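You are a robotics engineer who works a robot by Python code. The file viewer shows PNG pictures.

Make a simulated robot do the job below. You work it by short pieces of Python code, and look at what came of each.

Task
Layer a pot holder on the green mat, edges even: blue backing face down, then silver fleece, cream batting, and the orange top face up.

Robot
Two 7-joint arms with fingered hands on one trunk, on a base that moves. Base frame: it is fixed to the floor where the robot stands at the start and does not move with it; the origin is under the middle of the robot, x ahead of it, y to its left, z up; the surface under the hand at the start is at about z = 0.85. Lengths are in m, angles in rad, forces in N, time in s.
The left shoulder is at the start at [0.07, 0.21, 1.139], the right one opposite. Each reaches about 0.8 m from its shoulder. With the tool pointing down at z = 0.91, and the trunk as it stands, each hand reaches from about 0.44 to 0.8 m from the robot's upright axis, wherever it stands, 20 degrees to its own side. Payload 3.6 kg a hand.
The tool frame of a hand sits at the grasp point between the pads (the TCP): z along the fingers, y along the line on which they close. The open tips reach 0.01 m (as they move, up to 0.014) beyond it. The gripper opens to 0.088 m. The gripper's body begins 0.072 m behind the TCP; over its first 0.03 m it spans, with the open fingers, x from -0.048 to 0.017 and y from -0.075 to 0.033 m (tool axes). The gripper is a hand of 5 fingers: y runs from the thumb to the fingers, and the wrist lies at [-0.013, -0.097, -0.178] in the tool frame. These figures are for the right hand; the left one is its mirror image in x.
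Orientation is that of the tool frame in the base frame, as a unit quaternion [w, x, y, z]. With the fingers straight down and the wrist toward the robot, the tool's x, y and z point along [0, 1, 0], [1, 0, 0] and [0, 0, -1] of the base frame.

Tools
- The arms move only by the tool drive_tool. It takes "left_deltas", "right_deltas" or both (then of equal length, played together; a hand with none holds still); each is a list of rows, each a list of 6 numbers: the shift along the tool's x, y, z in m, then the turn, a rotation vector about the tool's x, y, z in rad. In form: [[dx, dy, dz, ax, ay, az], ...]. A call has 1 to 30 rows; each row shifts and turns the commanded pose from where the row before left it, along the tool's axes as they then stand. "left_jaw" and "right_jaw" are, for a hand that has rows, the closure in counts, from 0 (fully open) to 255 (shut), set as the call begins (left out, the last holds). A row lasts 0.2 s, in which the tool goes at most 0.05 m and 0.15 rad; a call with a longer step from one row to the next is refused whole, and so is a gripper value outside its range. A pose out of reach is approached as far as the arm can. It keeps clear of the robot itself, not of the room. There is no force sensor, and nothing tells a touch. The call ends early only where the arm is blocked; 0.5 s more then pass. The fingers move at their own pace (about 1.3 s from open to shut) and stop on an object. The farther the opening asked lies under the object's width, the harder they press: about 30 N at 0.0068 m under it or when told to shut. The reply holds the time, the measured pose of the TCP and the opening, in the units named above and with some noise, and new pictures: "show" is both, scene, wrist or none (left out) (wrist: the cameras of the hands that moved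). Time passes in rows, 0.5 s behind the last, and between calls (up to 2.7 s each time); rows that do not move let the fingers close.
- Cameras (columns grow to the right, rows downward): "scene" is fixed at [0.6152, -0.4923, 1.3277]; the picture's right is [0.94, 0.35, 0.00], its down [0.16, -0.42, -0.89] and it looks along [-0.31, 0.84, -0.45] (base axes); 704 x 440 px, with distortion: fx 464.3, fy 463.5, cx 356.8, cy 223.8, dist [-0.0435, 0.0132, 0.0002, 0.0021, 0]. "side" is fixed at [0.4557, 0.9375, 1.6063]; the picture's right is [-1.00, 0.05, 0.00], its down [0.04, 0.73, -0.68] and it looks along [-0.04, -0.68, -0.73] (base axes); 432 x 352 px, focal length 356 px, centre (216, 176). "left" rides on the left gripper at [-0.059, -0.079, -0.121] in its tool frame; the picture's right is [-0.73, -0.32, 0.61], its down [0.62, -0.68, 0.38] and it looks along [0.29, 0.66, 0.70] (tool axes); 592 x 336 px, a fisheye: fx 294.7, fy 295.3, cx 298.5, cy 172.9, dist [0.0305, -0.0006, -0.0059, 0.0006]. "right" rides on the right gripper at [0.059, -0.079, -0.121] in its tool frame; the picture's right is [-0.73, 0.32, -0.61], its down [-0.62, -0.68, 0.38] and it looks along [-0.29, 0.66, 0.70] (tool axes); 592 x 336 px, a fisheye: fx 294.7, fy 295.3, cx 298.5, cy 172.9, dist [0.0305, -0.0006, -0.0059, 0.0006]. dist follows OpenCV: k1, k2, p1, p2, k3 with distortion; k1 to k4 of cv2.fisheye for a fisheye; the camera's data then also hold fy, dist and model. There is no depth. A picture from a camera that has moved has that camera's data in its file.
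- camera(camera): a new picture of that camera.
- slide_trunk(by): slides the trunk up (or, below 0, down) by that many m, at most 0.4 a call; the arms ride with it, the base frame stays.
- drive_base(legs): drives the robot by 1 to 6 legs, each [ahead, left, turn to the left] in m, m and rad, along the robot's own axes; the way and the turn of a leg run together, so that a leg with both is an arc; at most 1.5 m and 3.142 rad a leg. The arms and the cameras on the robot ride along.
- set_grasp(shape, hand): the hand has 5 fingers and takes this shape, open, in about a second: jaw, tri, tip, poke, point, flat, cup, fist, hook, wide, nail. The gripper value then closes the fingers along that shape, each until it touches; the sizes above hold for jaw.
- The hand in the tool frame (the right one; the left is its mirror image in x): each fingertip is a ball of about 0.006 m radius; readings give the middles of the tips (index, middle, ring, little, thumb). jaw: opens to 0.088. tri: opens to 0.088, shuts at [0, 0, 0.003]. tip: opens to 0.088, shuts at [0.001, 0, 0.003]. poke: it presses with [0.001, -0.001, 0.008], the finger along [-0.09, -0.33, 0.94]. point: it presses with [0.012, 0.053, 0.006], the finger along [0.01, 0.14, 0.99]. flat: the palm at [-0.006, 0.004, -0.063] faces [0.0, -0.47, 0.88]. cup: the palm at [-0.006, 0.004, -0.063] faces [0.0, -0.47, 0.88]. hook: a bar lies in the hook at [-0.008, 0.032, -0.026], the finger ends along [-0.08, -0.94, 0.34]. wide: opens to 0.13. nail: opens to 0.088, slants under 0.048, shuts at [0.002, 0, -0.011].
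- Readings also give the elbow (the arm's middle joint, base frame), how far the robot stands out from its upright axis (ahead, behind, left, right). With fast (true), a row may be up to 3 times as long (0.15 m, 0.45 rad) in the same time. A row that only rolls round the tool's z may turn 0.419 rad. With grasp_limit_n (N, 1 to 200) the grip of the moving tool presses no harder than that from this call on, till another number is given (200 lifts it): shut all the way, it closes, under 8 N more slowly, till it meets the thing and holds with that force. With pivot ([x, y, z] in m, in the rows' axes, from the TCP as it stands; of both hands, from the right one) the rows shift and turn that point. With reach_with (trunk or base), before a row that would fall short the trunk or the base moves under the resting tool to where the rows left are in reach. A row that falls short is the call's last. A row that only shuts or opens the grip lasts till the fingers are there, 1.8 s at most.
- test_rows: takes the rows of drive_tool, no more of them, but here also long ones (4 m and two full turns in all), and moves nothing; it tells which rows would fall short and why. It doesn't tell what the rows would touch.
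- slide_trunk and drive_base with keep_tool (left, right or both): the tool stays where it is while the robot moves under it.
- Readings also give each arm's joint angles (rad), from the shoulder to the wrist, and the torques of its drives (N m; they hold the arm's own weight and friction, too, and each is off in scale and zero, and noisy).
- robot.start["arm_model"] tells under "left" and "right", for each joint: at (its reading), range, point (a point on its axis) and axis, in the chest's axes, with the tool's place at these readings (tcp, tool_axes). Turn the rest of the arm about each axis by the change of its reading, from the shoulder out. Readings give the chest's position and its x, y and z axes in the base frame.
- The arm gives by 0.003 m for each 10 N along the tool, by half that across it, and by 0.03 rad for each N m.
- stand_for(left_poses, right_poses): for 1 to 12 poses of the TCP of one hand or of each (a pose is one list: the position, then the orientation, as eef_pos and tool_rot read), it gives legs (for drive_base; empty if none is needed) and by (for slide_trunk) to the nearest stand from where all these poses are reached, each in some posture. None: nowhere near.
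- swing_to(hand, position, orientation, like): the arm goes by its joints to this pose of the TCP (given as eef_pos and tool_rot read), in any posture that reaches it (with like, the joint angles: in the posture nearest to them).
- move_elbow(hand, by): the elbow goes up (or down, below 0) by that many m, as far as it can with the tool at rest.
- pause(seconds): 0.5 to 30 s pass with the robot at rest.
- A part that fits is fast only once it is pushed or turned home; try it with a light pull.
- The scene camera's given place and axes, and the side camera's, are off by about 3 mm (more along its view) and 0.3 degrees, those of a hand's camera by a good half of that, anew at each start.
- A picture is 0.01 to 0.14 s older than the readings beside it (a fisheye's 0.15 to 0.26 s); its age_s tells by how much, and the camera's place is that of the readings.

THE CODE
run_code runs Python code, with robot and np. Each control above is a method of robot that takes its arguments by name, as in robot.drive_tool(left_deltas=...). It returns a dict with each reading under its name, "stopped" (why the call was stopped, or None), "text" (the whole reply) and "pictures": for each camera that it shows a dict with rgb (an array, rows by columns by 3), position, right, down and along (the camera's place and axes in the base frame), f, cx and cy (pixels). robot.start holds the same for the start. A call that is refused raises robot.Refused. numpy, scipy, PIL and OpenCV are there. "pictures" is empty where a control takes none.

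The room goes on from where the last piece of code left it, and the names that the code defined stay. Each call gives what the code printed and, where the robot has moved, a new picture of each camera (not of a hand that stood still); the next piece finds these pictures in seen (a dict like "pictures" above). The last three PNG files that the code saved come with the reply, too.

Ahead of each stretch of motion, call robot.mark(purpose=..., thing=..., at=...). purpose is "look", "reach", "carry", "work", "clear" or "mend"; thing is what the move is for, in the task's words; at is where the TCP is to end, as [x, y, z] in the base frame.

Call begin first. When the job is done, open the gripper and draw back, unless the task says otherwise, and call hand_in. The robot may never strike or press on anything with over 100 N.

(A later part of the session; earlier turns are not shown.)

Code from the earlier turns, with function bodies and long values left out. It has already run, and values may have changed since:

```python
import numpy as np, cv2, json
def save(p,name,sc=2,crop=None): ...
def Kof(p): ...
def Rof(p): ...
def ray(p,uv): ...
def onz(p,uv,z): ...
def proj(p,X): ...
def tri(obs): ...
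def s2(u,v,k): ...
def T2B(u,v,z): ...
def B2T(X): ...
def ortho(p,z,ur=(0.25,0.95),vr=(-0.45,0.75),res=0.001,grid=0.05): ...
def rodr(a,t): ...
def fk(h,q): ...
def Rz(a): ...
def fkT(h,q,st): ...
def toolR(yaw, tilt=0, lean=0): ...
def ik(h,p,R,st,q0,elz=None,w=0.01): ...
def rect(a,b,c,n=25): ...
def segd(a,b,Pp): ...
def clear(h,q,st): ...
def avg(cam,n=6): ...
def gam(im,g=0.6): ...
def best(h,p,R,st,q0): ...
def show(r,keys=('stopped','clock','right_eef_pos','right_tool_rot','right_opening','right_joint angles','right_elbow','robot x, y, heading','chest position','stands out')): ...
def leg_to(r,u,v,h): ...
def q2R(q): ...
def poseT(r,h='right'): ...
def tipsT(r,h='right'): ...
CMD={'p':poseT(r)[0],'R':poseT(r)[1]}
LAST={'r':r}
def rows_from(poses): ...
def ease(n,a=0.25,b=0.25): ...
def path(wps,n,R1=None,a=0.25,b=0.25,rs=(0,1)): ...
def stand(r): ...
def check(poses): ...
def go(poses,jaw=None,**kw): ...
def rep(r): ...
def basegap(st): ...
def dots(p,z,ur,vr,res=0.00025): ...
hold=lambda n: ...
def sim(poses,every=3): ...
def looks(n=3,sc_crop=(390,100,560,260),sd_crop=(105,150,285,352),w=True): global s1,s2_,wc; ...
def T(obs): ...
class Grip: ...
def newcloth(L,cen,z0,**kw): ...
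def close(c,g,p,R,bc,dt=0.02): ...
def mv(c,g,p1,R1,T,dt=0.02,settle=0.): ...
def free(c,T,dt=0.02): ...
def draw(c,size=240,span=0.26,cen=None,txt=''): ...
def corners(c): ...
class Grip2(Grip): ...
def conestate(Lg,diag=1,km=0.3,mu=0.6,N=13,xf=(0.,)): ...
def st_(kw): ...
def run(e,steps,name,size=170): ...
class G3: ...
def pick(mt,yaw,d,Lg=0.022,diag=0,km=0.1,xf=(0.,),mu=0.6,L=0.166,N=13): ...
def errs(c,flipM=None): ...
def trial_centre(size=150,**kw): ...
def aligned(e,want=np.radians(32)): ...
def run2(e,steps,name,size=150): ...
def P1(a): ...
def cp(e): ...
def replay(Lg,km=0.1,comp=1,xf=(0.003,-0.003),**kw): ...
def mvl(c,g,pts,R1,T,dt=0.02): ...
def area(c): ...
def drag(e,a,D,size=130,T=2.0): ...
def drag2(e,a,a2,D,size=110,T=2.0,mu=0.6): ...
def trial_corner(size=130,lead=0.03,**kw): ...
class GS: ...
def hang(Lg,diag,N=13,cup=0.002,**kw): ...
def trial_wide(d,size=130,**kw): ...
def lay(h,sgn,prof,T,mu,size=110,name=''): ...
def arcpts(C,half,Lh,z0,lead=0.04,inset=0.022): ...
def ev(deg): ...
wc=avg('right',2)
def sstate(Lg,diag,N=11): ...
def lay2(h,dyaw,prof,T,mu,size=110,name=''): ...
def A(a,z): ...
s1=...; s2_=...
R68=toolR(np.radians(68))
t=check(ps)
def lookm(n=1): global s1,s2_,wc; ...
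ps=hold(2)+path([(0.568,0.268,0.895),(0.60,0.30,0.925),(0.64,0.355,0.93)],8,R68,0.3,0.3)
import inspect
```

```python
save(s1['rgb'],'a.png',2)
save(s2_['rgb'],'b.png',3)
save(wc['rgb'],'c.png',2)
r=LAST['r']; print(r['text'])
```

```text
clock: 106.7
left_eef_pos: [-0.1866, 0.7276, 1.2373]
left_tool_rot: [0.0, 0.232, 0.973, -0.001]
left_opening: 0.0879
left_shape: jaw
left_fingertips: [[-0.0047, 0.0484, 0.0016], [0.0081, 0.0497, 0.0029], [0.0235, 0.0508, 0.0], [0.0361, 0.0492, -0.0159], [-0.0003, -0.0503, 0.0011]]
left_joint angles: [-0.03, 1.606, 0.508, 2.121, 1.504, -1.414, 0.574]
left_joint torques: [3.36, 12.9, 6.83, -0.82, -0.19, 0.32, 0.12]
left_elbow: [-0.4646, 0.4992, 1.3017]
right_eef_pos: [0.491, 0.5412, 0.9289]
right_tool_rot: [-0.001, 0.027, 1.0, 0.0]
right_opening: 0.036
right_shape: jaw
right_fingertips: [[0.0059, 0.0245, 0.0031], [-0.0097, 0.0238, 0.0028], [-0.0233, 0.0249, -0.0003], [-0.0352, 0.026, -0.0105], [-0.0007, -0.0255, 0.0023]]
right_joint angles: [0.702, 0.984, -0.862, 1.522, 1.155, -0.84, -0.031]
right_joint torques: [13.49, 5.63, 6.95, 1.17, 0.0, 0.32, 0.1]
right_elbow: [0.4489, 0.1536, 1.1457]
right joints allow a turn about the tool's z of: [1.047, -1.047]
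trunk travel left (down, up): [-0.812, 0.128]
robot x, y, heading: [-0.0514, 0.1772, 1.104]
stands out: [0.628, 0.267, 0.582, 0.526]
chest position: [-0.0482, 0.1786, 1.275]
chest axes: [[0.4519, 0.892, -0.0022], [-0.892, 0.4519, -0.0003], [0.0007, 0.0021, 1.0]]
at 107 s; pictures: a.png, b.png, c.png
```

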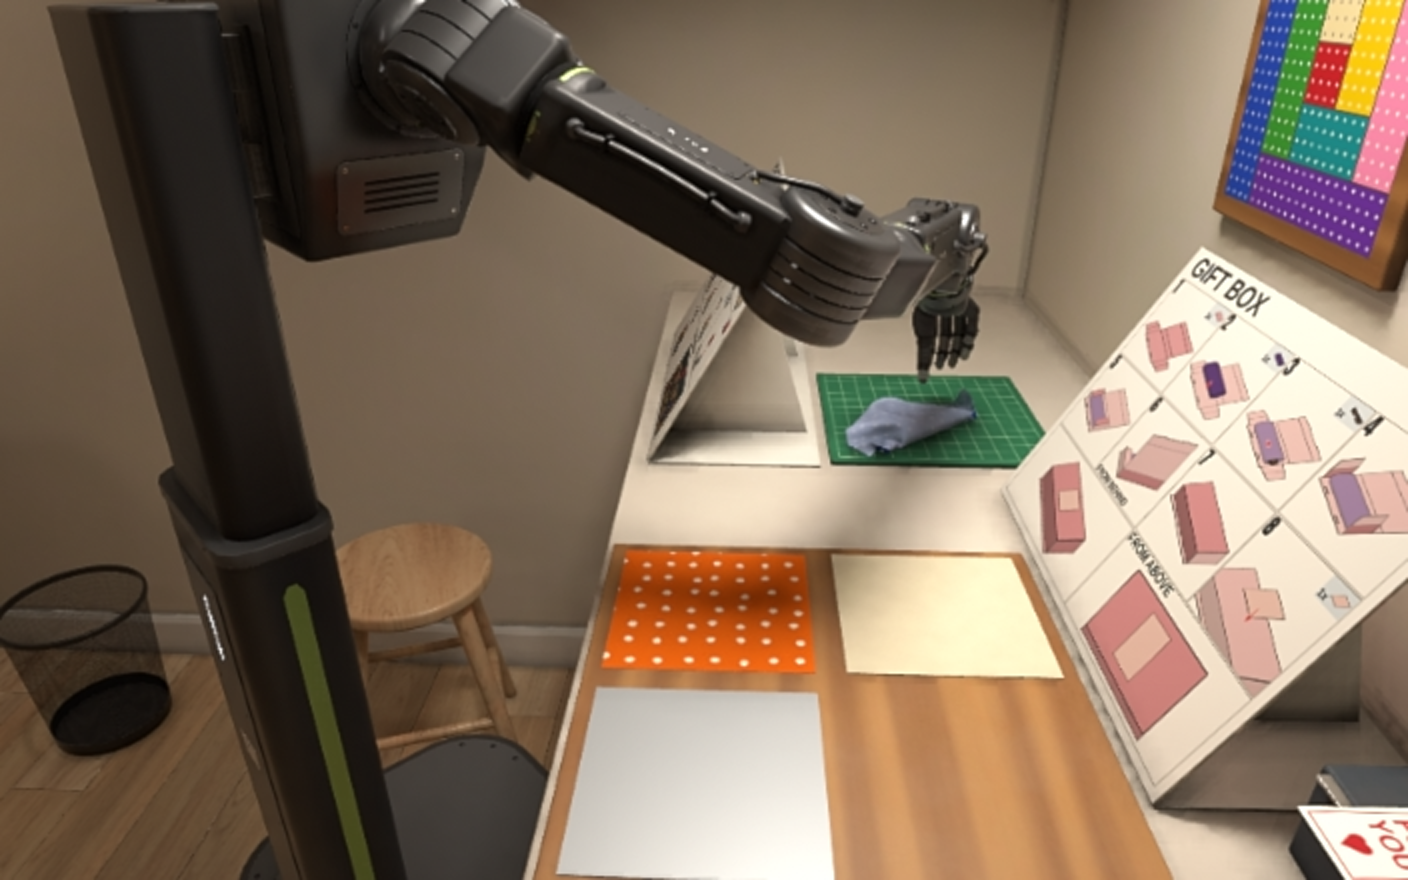

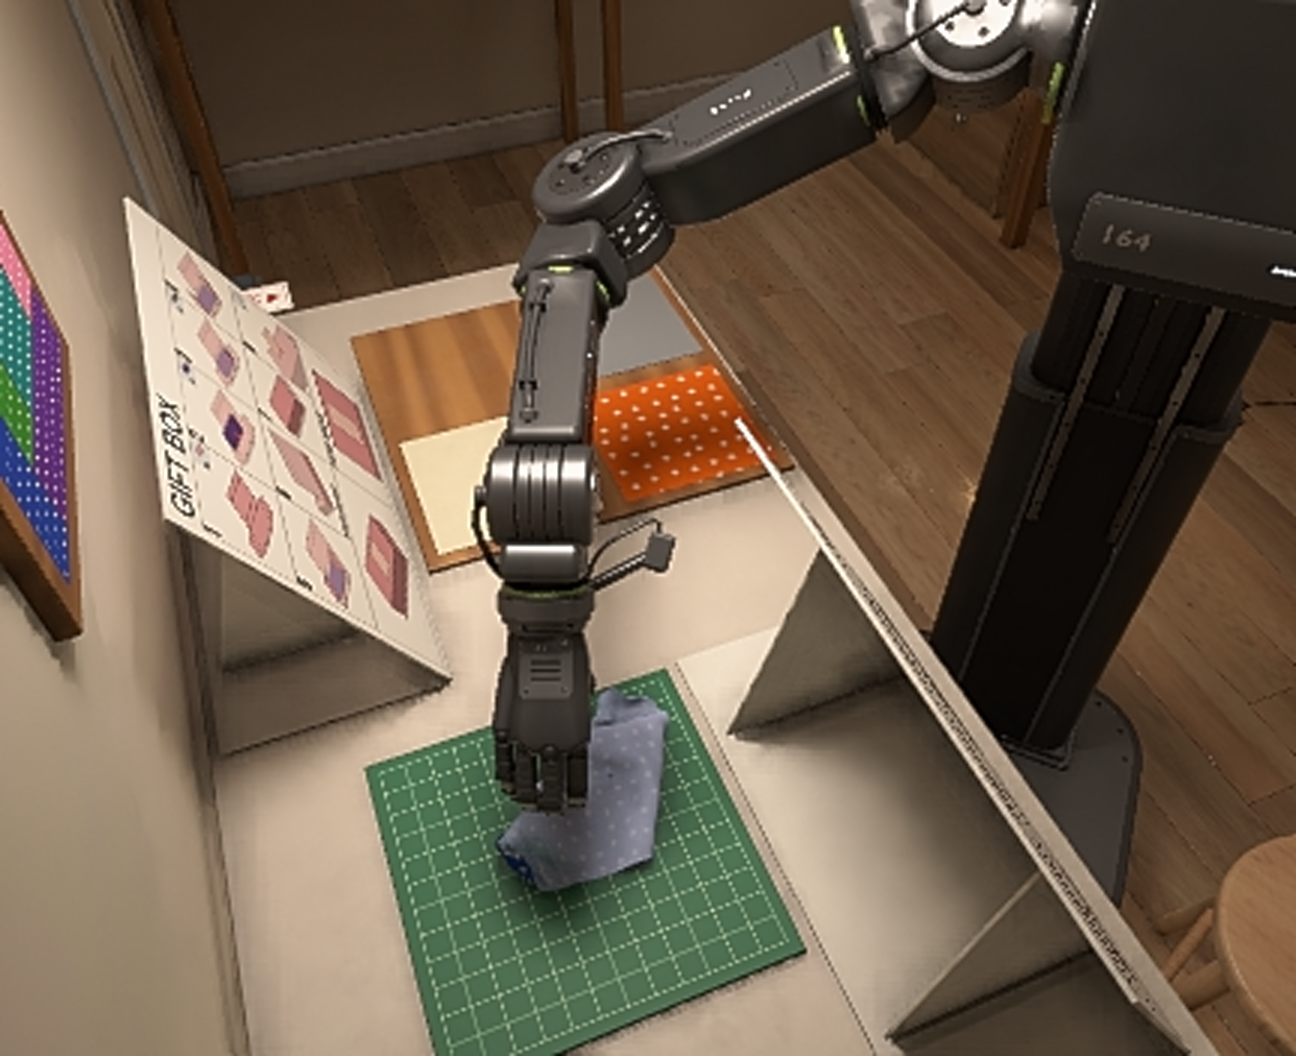

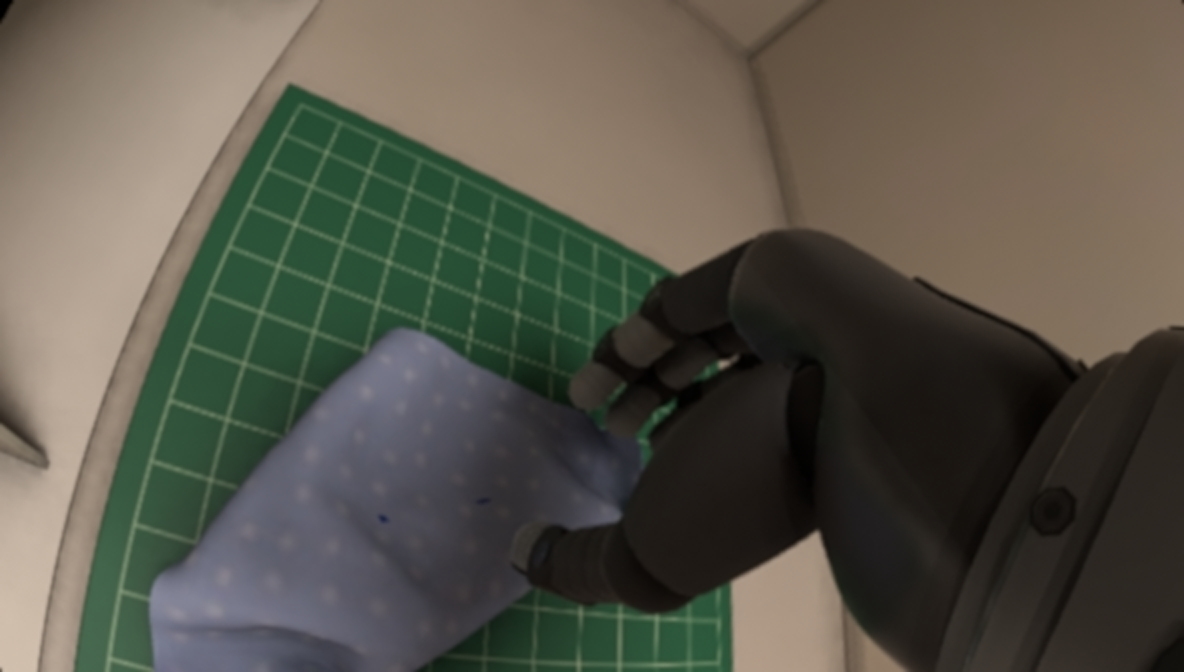

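```python
from PIL import Image, ImageDraw
def crop(p,x0,y0,w,h,s,g=1.0):
    im=np.clip(p['rgb'],0,255).astype(np.float32)
    c=im[y0:y0+h,x0:x0+w]
    c=255*(c/255)**g
    return Image.fromarray(c.astype(np.uint8)).resize((w*s,h*s),Image.BICUBIC)
crop(s1,460,180,45,40,20,0.7).save('a.png')
crop(s2_,155,265,45,40,20,0.7).save('b.png')
crop(wc,270,185,75,85,11,0.6).save('c.png')
print(T([(s1,(482.1,195.0)),(s2_,(175.3,285.8))]))
print(T([(s1,(482.1,195.0)),(wc,(316.7,218.3))]))
print(T([(s1,(487.9,207.9)),(s2_,(165.5,280.8))]))
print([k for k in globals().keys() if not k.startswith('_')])
```

```text
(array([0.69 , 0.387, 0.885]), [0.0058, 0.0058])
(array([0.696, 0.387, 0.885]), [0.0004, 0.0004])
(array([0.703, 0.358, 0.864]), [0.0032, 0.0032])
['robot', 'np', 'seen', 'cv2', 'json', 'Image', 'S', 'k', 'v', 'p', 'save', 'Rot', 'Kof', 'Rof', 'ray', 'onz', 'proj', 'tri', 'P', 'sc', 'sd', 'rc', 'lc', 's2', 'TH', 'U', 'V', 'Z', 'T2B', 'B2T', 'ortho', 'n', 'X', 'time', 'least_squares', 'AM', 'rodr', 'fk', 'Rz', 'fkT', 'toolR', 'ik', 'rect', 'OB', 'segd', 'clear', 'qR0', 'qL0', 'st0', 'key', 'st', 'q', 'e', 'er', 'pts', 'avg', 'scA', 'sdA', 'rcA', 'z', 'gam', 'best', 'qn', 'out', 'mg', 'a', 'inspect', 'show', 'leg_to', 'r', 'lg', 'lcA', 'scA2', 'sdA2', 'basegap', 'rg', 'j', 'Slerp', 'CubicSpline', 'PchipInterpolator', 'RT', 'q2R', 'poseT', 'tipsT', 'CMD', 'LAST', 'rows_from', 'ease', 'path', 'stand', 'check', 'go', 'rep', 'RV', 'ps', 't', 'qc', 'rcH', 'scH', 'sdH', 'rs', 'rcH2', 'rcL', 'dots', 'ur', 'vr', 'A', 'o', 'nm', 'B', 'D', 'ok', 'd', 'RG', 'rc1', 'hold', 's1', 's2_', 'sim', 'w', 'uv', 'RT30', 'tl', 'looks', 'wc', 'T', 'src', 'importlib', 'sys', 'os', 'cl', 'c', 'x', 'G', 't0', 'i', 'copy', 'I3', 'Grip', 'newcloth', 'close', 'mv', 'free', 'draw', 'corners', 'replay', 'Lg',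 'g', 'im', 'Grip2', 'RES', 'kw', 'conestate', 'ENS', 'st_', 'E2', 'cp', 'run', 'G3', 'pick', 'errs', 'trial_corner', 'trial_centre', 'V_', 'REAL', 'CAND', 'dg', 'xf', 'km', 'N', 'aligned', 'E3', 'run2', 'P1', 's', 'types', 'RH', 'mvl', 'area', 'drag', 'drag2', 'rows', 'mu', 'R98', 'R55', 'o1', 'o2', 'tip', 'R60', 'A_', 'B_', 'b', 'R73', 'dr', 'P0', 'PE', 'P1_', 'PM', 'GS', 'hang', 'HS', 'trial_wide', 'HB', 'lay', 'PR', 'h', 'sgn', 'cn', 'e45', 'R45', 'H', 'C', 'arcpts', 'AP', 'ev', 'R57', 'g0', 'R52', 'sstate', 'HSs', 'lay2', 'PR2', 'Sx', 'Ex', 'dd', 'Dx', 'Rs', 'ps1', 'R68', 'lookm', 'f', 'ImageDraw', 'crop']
at 107 s; pictures: a.png, b.png, c.png
```

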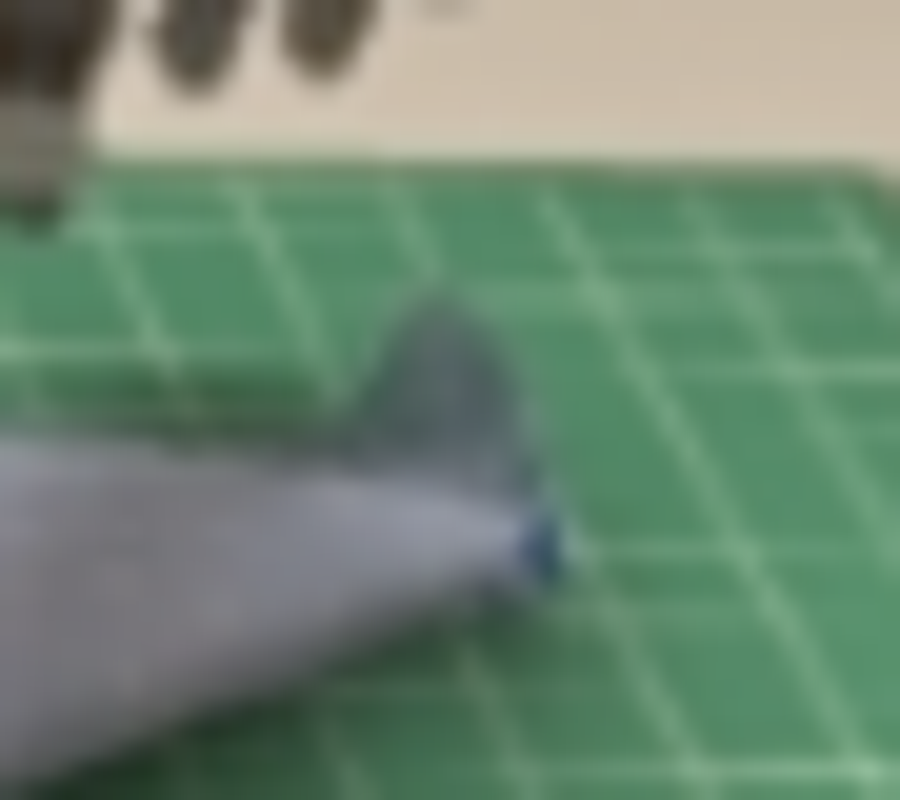

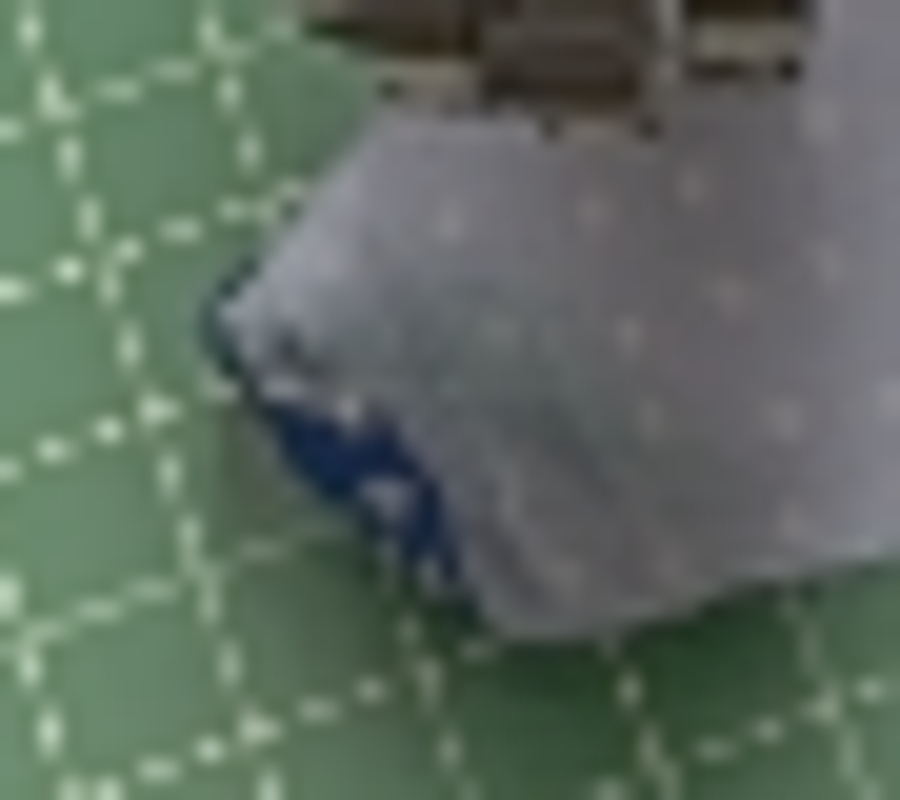

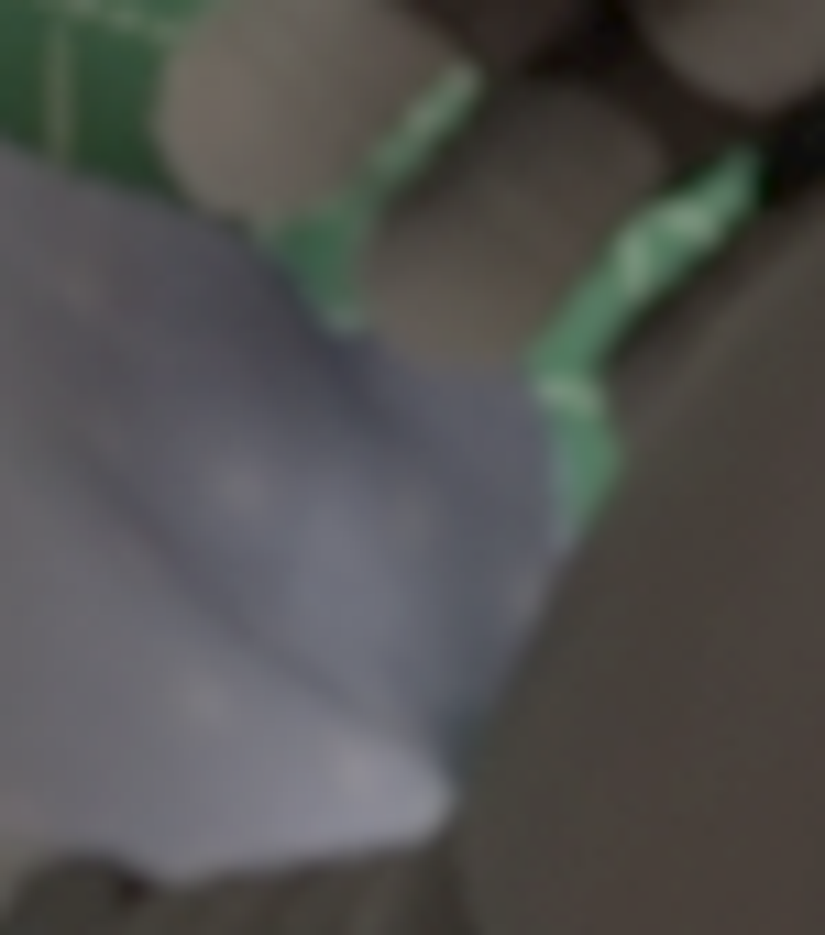

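```python
tipX=T([(s1,(481.8,194.5)),(wc,(318.5,217.5))]); print(tipX)
for nm,p in [('s1',s1),('side',s2_),('wc',wc)]:
    print(nm, proj(p,T2B(*tipX[0])))
print(T([(s1,(481.8,194.5)),(s2_,(172.0,285.0))]))
# base points
for uv in [(165.5,281),(179.5,296.5),(173,290),(168,285)]:
    print(uv,[B2T(onz(s2_,uv,z)).round(3) for z in (0.856,0.865,0.875,0.885)])
print([B2T(onz(s1,(477,202),z)).round(3) for z in (0.856,0.865,0.875,0.885)])
print([B2T(onz(s1,(487.5,207.5),z)).round(3) for z in (0.856,0.865,0.875,0.885)])
print([B2T(onz(wc,(292,207),z)).round(3) for z in (0.856,0.865,0.875,0.885)])
print([B2T(onz(wc,(310.5,257.5),z)).round(3) for z in (0.856,0.865,0.875,0.885)])
o=ortho(s2_,0.862,(0.50,0.80),(0.23,0.53),0.0004,0.02); 
try: Image.fromarray(o).save('a.png')
except Exception as e: o.save('a.png')
```

```text
(array([0.696, 0.387, 0.887]), [0.0002, 0.0002])
s1 [[482.0929 194.3074]]
side [[169.989  286.6189]]
wc [[318.9085 217.2027]]
(array([0.693, 0.385, 0.887]), [0.0019, 0.0019])
(165.5, 281) [array([[0.7  , 0.355, 0.856]]), array([[0.7  , 0.36 , 0.865]]), array([[0.701, 0.365, 0.875]]), array([[0.701, 0.37 , 0.885]])]
(179.5, 296.5) [array([[0.682, 0.401, 0.856]]), array([[0.682, 0.405, 0.865]]), array([[0.683, 0.41 , 0.875]]), array([[0.684, 0.415, 0.885]])]
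(173, 290) [array([[0.691, 0.382, 0.856]]), array([[0.691, 0.386, 0.865]]), array([[0.692, 0.391, 0.875]]), array([[0.692, 0.396, 0.885]])]
(168, 285) [array([[0.698, 0.366, 0.856]]), array([[0.698, 0.371, 0.865]]), array([[0.698, 0.376, 0.875]]), array([[0.699, 0.381, 0.885]])]
[array([[0.692, 0.411, 0.856]]), array([[0.687, 0.39 , 0.865]]), array([[0.681, 0.367, 0.875]]), array([[0.676, 0.344, 0.885]])]
[array([[0.711, 0.378, 0.856]]), array([[0.706, 0.358, 0.865]]), array([[0.7  , 0.336, 0.875]]), array([[0.693, 0.314, 0.885]])]
[array([[0.692, 0.405, 0.856]]), array([[0.686, 0.4  , 0.865]]), array([[0.679, 0.395, 0.875]]), array([[0.671, 0.389, 0.885]])]
[array([[0.714, 0.363, 0.856]]), array([[0.706, 0.361, 0.865]]), array([[0.698, 0.357, 0.875]]), array([[0.69 , 0.354, 0.885]])]
at 107 s; pictures: a.png
```

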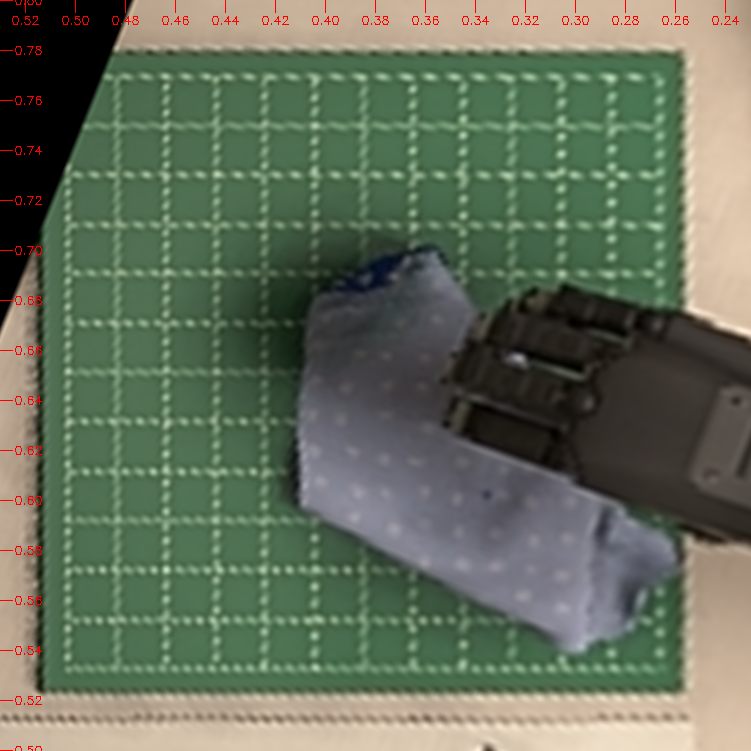

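```python
import copy
CM0=copy.deepcopy(CMD)
for yaw in (35,45,55):
    Rg=toolR(np.radians(yaw))
    ps=path([[0.68,0.374,0.922],[0.694,0.383,0.90],[0.694,0.383,0.875]],9,Rg)
    print('yaw',yaw); sim(ps,4)
    check(ps)
print(CMD)
```

```text
yaw 35
[0.68 0.37 0.92] e0.000 m0.54 g0.13 s0.06
[0.69 0.38 0.88] e0.000 m0.53 g0.13 s0.05
[0.69 0.38 0.88] e0.000 m0.53 g0.13 s0.05
max step 0.0147 0.085
every row is in reach
right fingertips at the last pose, as now bent (base frame): [[0.544, 0.608, 0.871], [0.555, 0.599, 0.871], [0.567, 0.592, 0.874], [0.578, 0.585, 0.884], [0.519, 0.565, 0.872]]
yaw 45
[0.68 0.37 0.92] e0.000 m0.56 g0.13 s0.07
[0.69 0.38 0.88] e0.000 m0.61 g0.12 s0.06
[0.69 0.38 0.88] e0.000 m0.62 g0.12 s0.06
max step 0.0147 0.059
every row is in reach
right fingertips at the last pose, as now bent (base frame): [[0.54, 0.609, 0.871], [0.553, 0.603, 0.871], [0.566, 0.597, 0.874], [0.578, 0.593, 0.884], [0.523, 0.563, 0.872]]
yaw 55
[0.68 0.37 0.92] e0.000 m0.56 g0.12 s0.07
[0.69 0.38 0.88] e0.000 m0.65 g0.12 s0.07
[0.69 0.38 0.88] e0.000 m0.66 g0.11 s0.07
max step 0.0147 0.034
every row is in reach
right fingertips at the last pose, as now bent (base frame): [[0.536, 0.61, 0.871], [0.549, 0.606, 0.871], [0.563, 0.603, 0.874], [0.576, 0.6, 0.884], [0.527, 0.561, 0.872]]
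{'p': array([0.64 , 0.355, 0.93 ]), 'R': array([[-0.9272,  0.3746,  0.    ],
       [ 0.3746,  0.9272,  0.    ],
       [ 0.    ,  0.    , -1.    ]])}
at 107 s; pictures: scene, side
```

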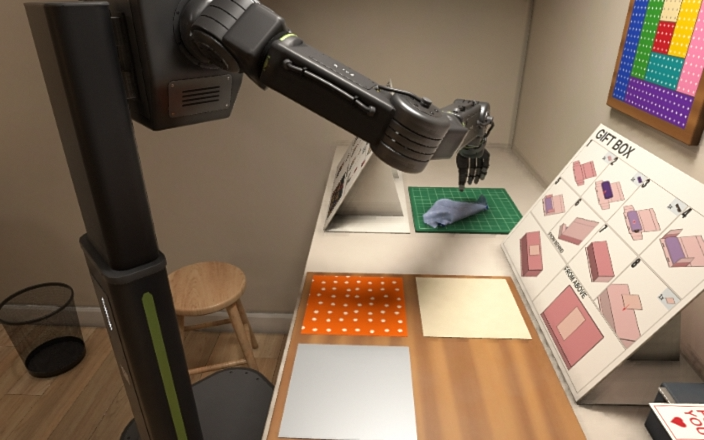

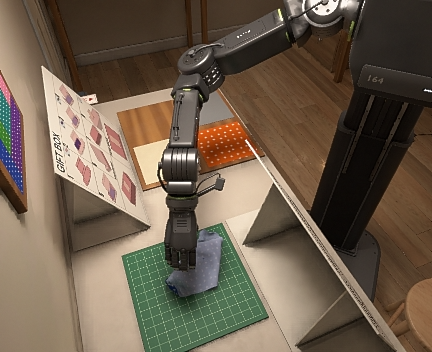

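```python
R40=toolR(np.radians(40))
ps=path([[0.682,0.375,0.922],[0.6955,0.383,0.90],[0.696,0.3835,0.874]],8,R40)
robot.mark(purpose="mend",thing="blue backing",at=T2B(0.696,0.3835,0.874).round(3).tolist())
r=go(ps); rep(r)
lookm(4)
```

```text
t 108.8 stopped None pT [0.6947 0.3821 0.8733] err [-0.0013 -0.0014 -0.0007] rot err [ 0.004  0.001 -0.006] open 0.036
   q [ 0.738  0.73  -0.855  1.19   0.712 -0.838  0.48 ] tq [14.61, 4.29, 5.52, 1.71, -0.19, 0.28, 0.12] elbow [0.463 0.071 1.111] chest z 1.275 {'gift': 0.124, 'st2': 0.054}
    ["right joints allow a turn about the tool's z of: [1.047, -1.047]"]
t 108.8 stopped None pT [0.6947 0.3821 0.8733] err [-0.0013 -0.0014 -0.0007] rot err [ 0.004  0.001 -0.006] open 0.036
   q [ 0.738  0.73  -0.855  1.19   0.712 -0.838  0.48 ] tq [14.61, 4.29, 5.52, 1.71, -0.19, 0.28, 0.12] elbow [0.463 0.071 1.111] chest z 1.275 {'gift': 0.124, 'st2': 0.054}
    ["right joints allow a turn about the tool's z of: [1.047, -1.047]"]
at 109 s; pictures: scene, right, side, c.png, a.png, b.png
```

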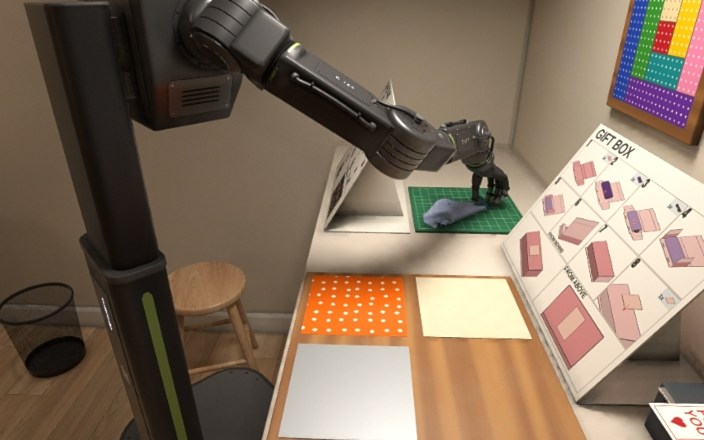

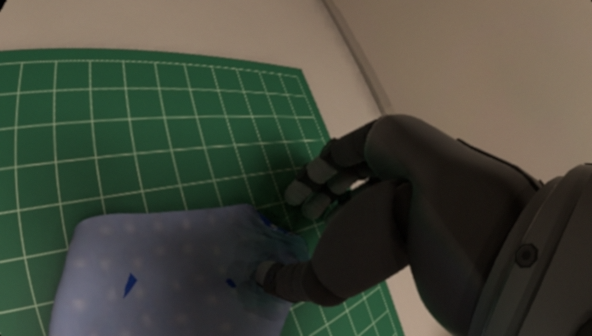

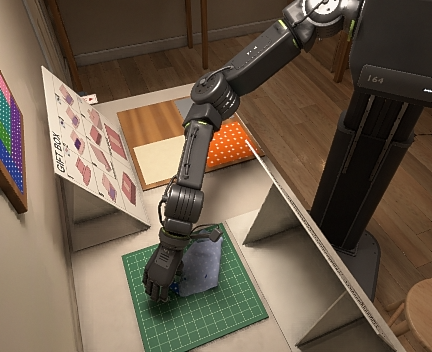

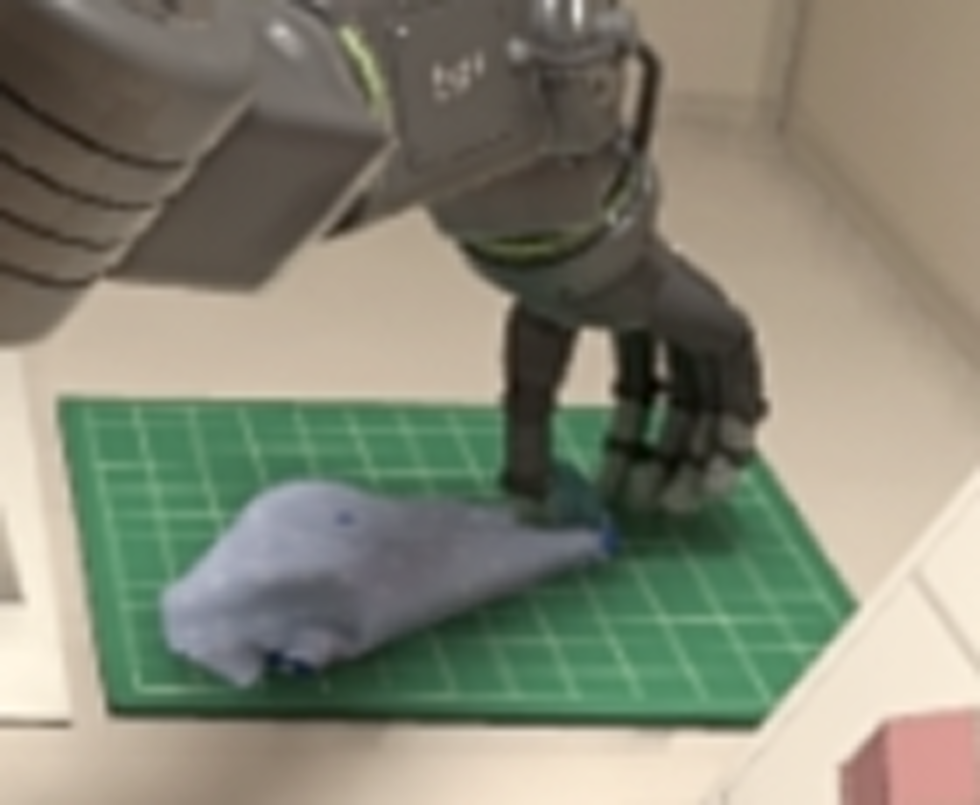

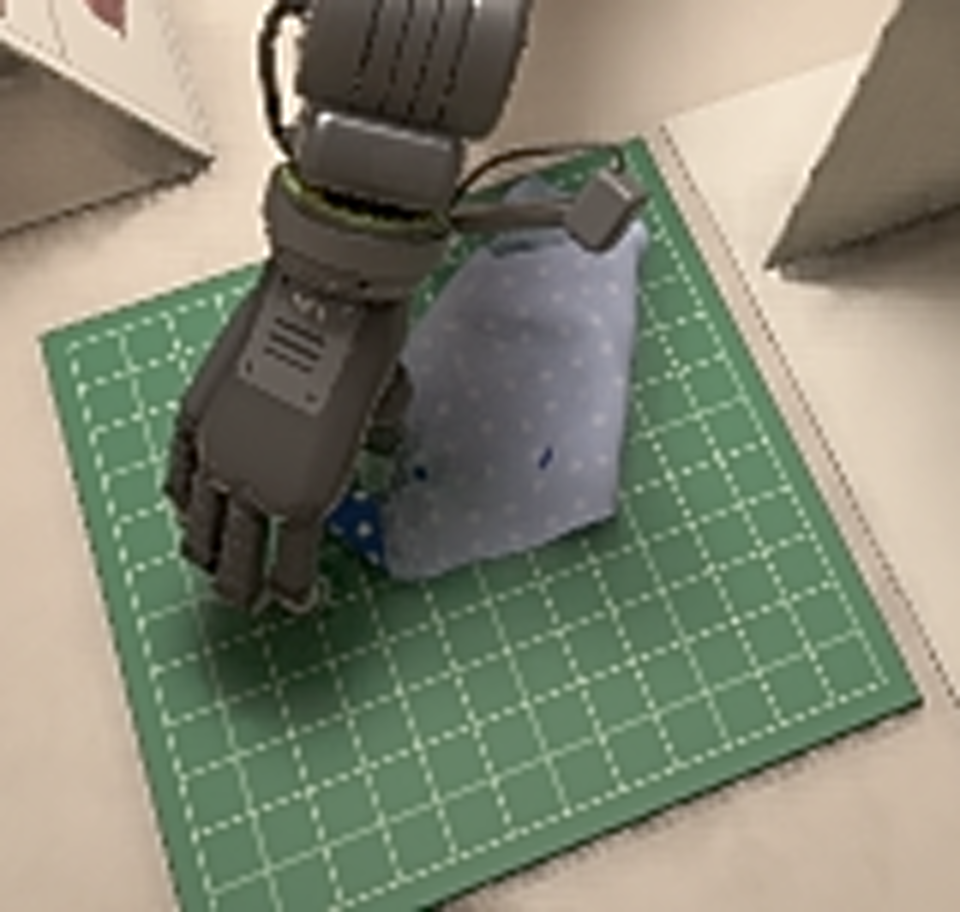

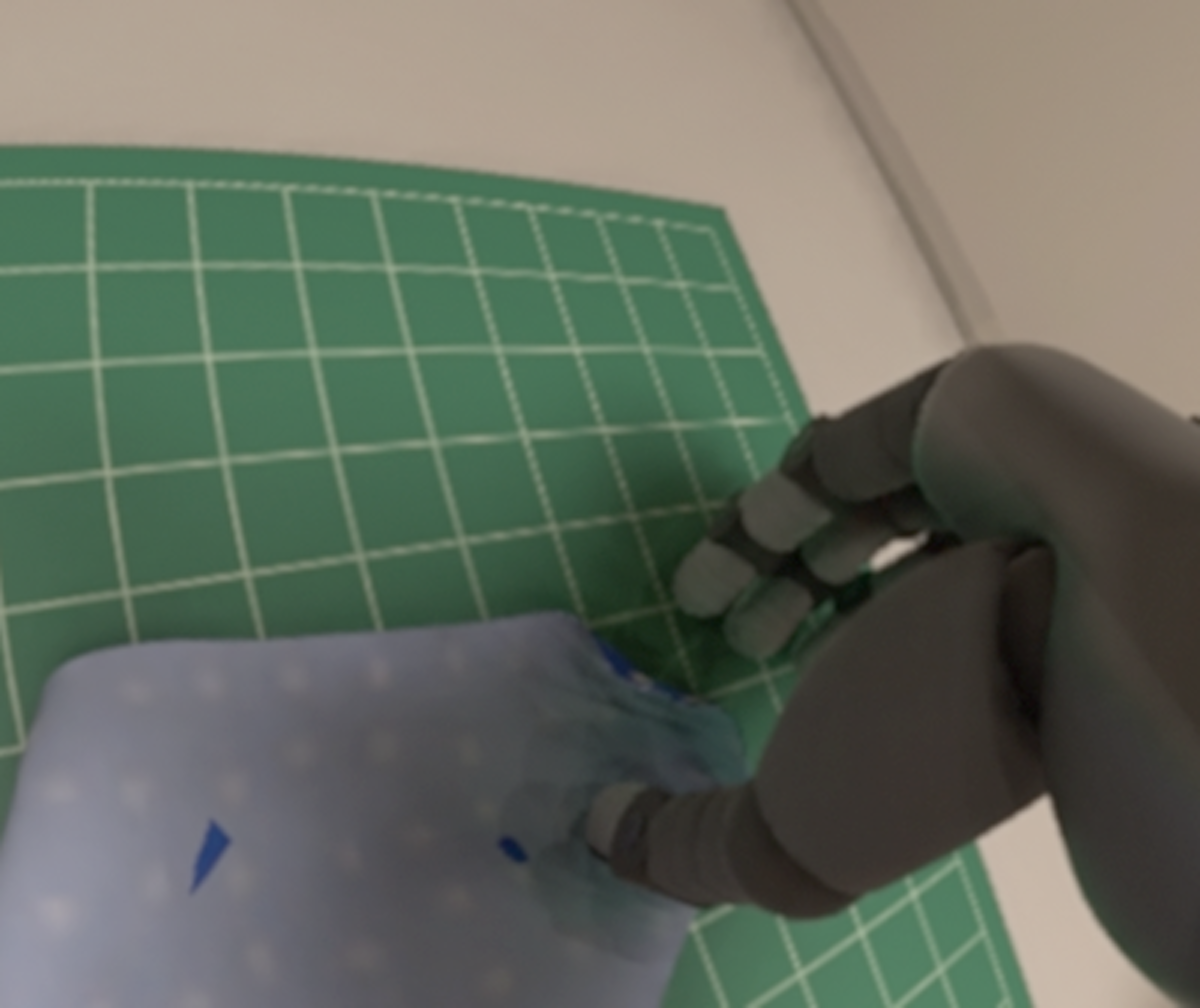

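```python
R45=toolR(np.radians(45))
robot.mark(purpose="mend",thing="blue backing",at=T2B(0.575,0.295,1.105).round(3).tolist())
r=go(hold(1),jaw=255)
ps=path([[0.692,0.382,0.93],[0.64,0.345,1.03],[0.575,0.295,1.105]],14,R45)
sim(ps,3); check(ps)
```

```text
t 110.8 stopped None pT [0.6947 0.3821 0.8732] err [-0.0013 -0.0014 -0.0008] rot err [ 0.006 -0.002 -0.006] open 0.0
   q [ 0.738  0.73  -0.855  1.19   0.712 -0.838  0.48 ] tq [15.2, 4.74, 5.62, 1.71, -0.13, 0.27, 0.09] elbow [0.463 0.071 1.111] chest z 1.275 {'gift': 0.124, 'st2': 0.054}
    ["right joints allow a turn about the tool's z of: [1.047, -1.047]"]
[0.69 0.38 0.91] e0.000 m0.50 g0.13 s0.05
[0.67 0.37 0.98] e0.000 m0.39 g0.15 s0.06
[0.63 0.34 1.05] e0.000 m0.37 g0.17 s0.05
[0.58 0.3  1.1 ] e0.000 m0.35 g0.21 s0.07
[0.57 0.29 1.1 ] e0.000 m0.37 g0.21 s0.07
max step 0.0274 0.008
every row is in reach
right fingertips at the last pose, as now bent (base frame): [[0.444, 0.469, 1.1], [0.458, 0.459, 1.1], [0.47, 0.452, 1.104], [0.482, 0.448, 1.114], [0.447, 0.46, 1.101]]
at 112 s; pictures: scene, right, side
```

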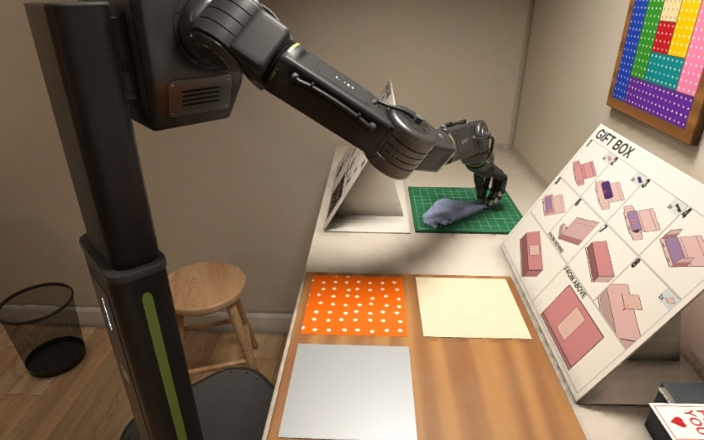

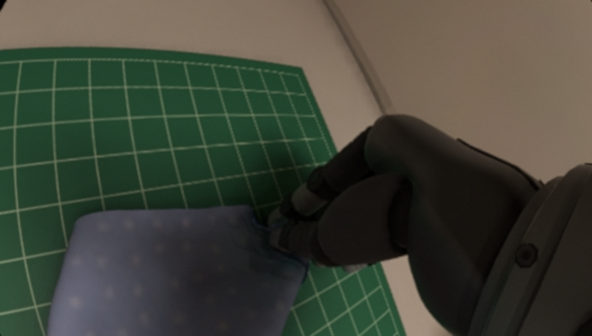

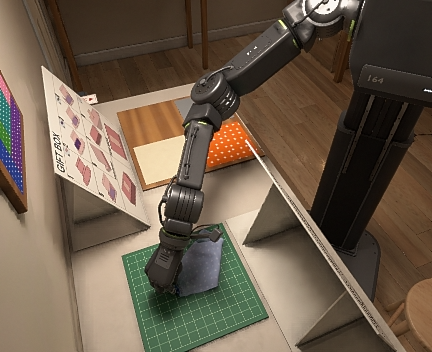

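```python
r=go(ps)
def lookh(n=3):
    global s1,s2_,wc
    s1=avg('scene',n); s2_=avg('side',n); wc=avg('right',n)
    crop(s1,380,60,150,190,5,0.8).save('a.png')
    crop(s2_,130,150,140,160,6,0.8).save('b.png')
    crop(wc,100,60,330,276,3,0.6).save('c.png')
lookh()
```

```text
t 117.0 stopped None pT [0.5732 0.2971 1.1039] err [-0.0018  0.0021 -0.0011] rot err [ 0.002 -0.     0.003] open 0.0
   q [ 0.77   1.302 -0.648  2.161  1.049 -1.312  0.757] tq [10.07, 5.7, 7.28, -0.03, -0.21, 0.21, 0.06] elbow [ 0.471 -0.066  1.222] chest z 1.2756 {'gift': 0.221, 'st2': 0.064}
    ["right joints allow a turn about the tool's z of: [0.175, -1.396]"]
at 122 s; pictures: scene, right, side, a.png, b.png, c.png
```

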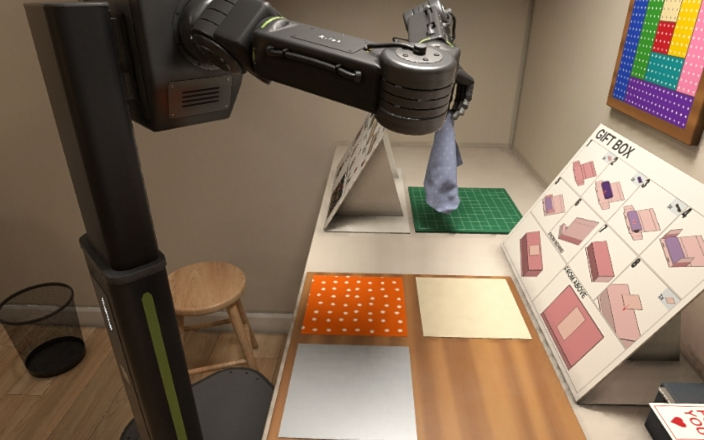

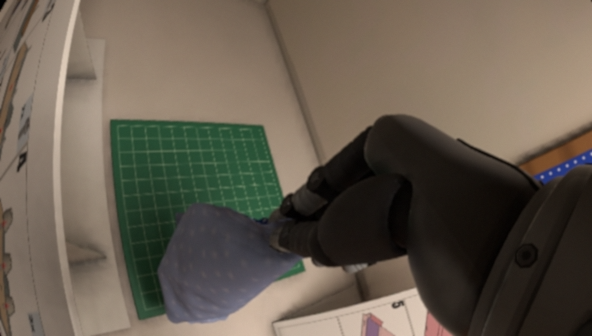

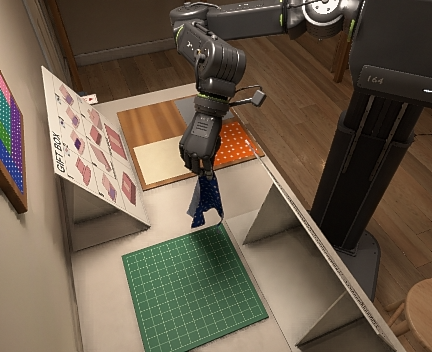

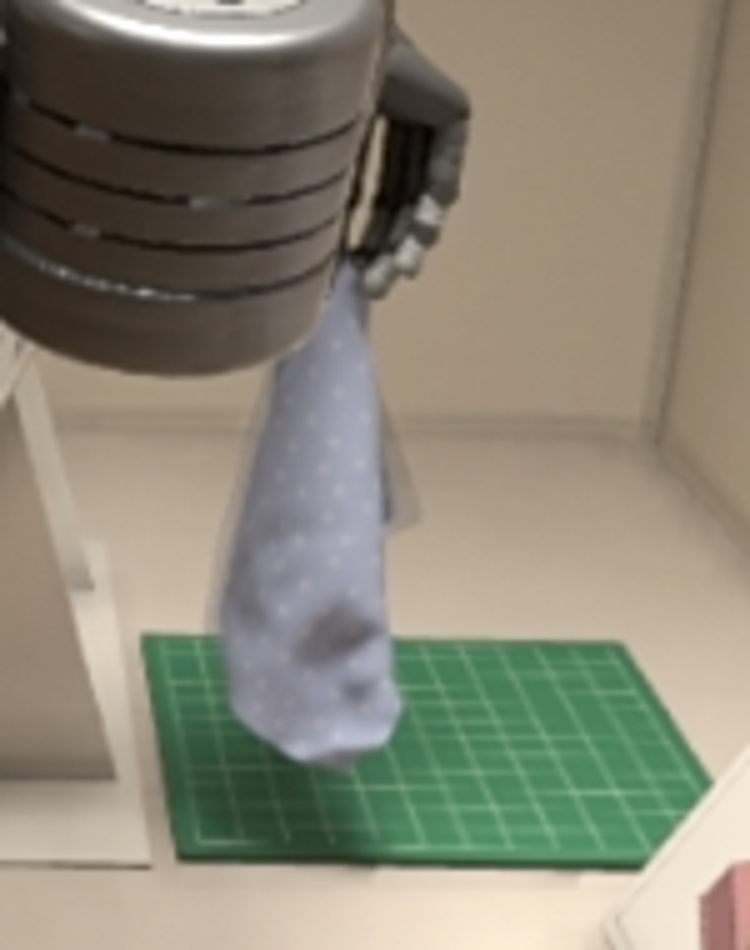

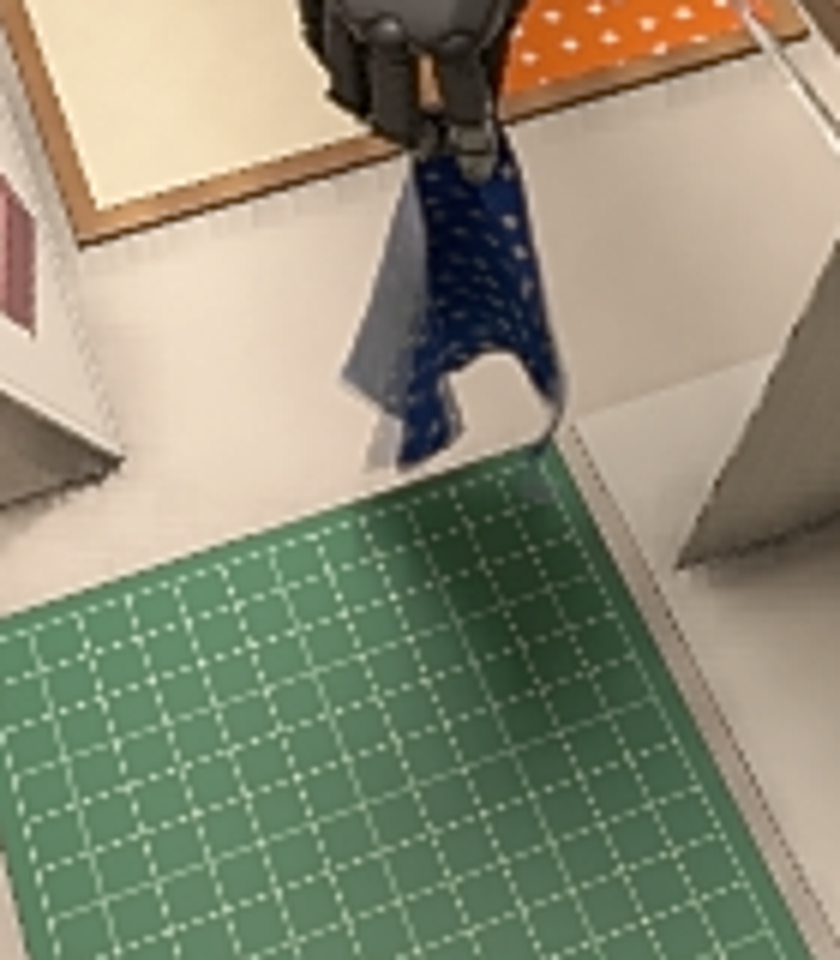

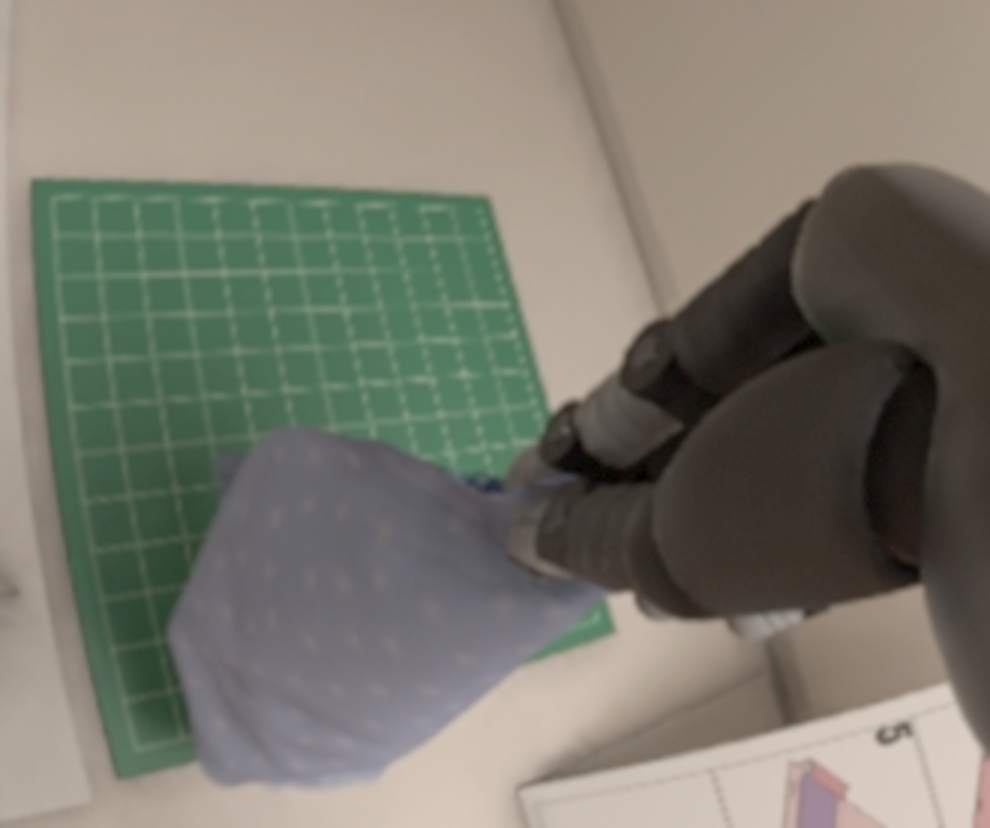

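```python
def one(cam):
    r=robot.camera(camera=cam); return r['pictures'][cam]
A=[one('scene') for i in range(2)]; B=[one('side') for i in range(2)]; Cc=one('right')
def side_by(ims):
    W=sum(i.width for i in ims); H=max(i.height for i in ims)
    o=Image.new('RGB',(W,H)); x=0
    for i in ims: o.paste(i,(x,0)); x+=i.width
    return o
side_by([crop(p,410,100,70,125,8,0.8) for p in A]).save('a.png')
side_by([crop(p,175,160,60,80,10,0.7) for p in B]).save('b.png')
crop(Cc,140,180,190,156,6,0.6).save('c.png')
```

```text
at 123 s; pictures: a.png, b.png, c.png
```

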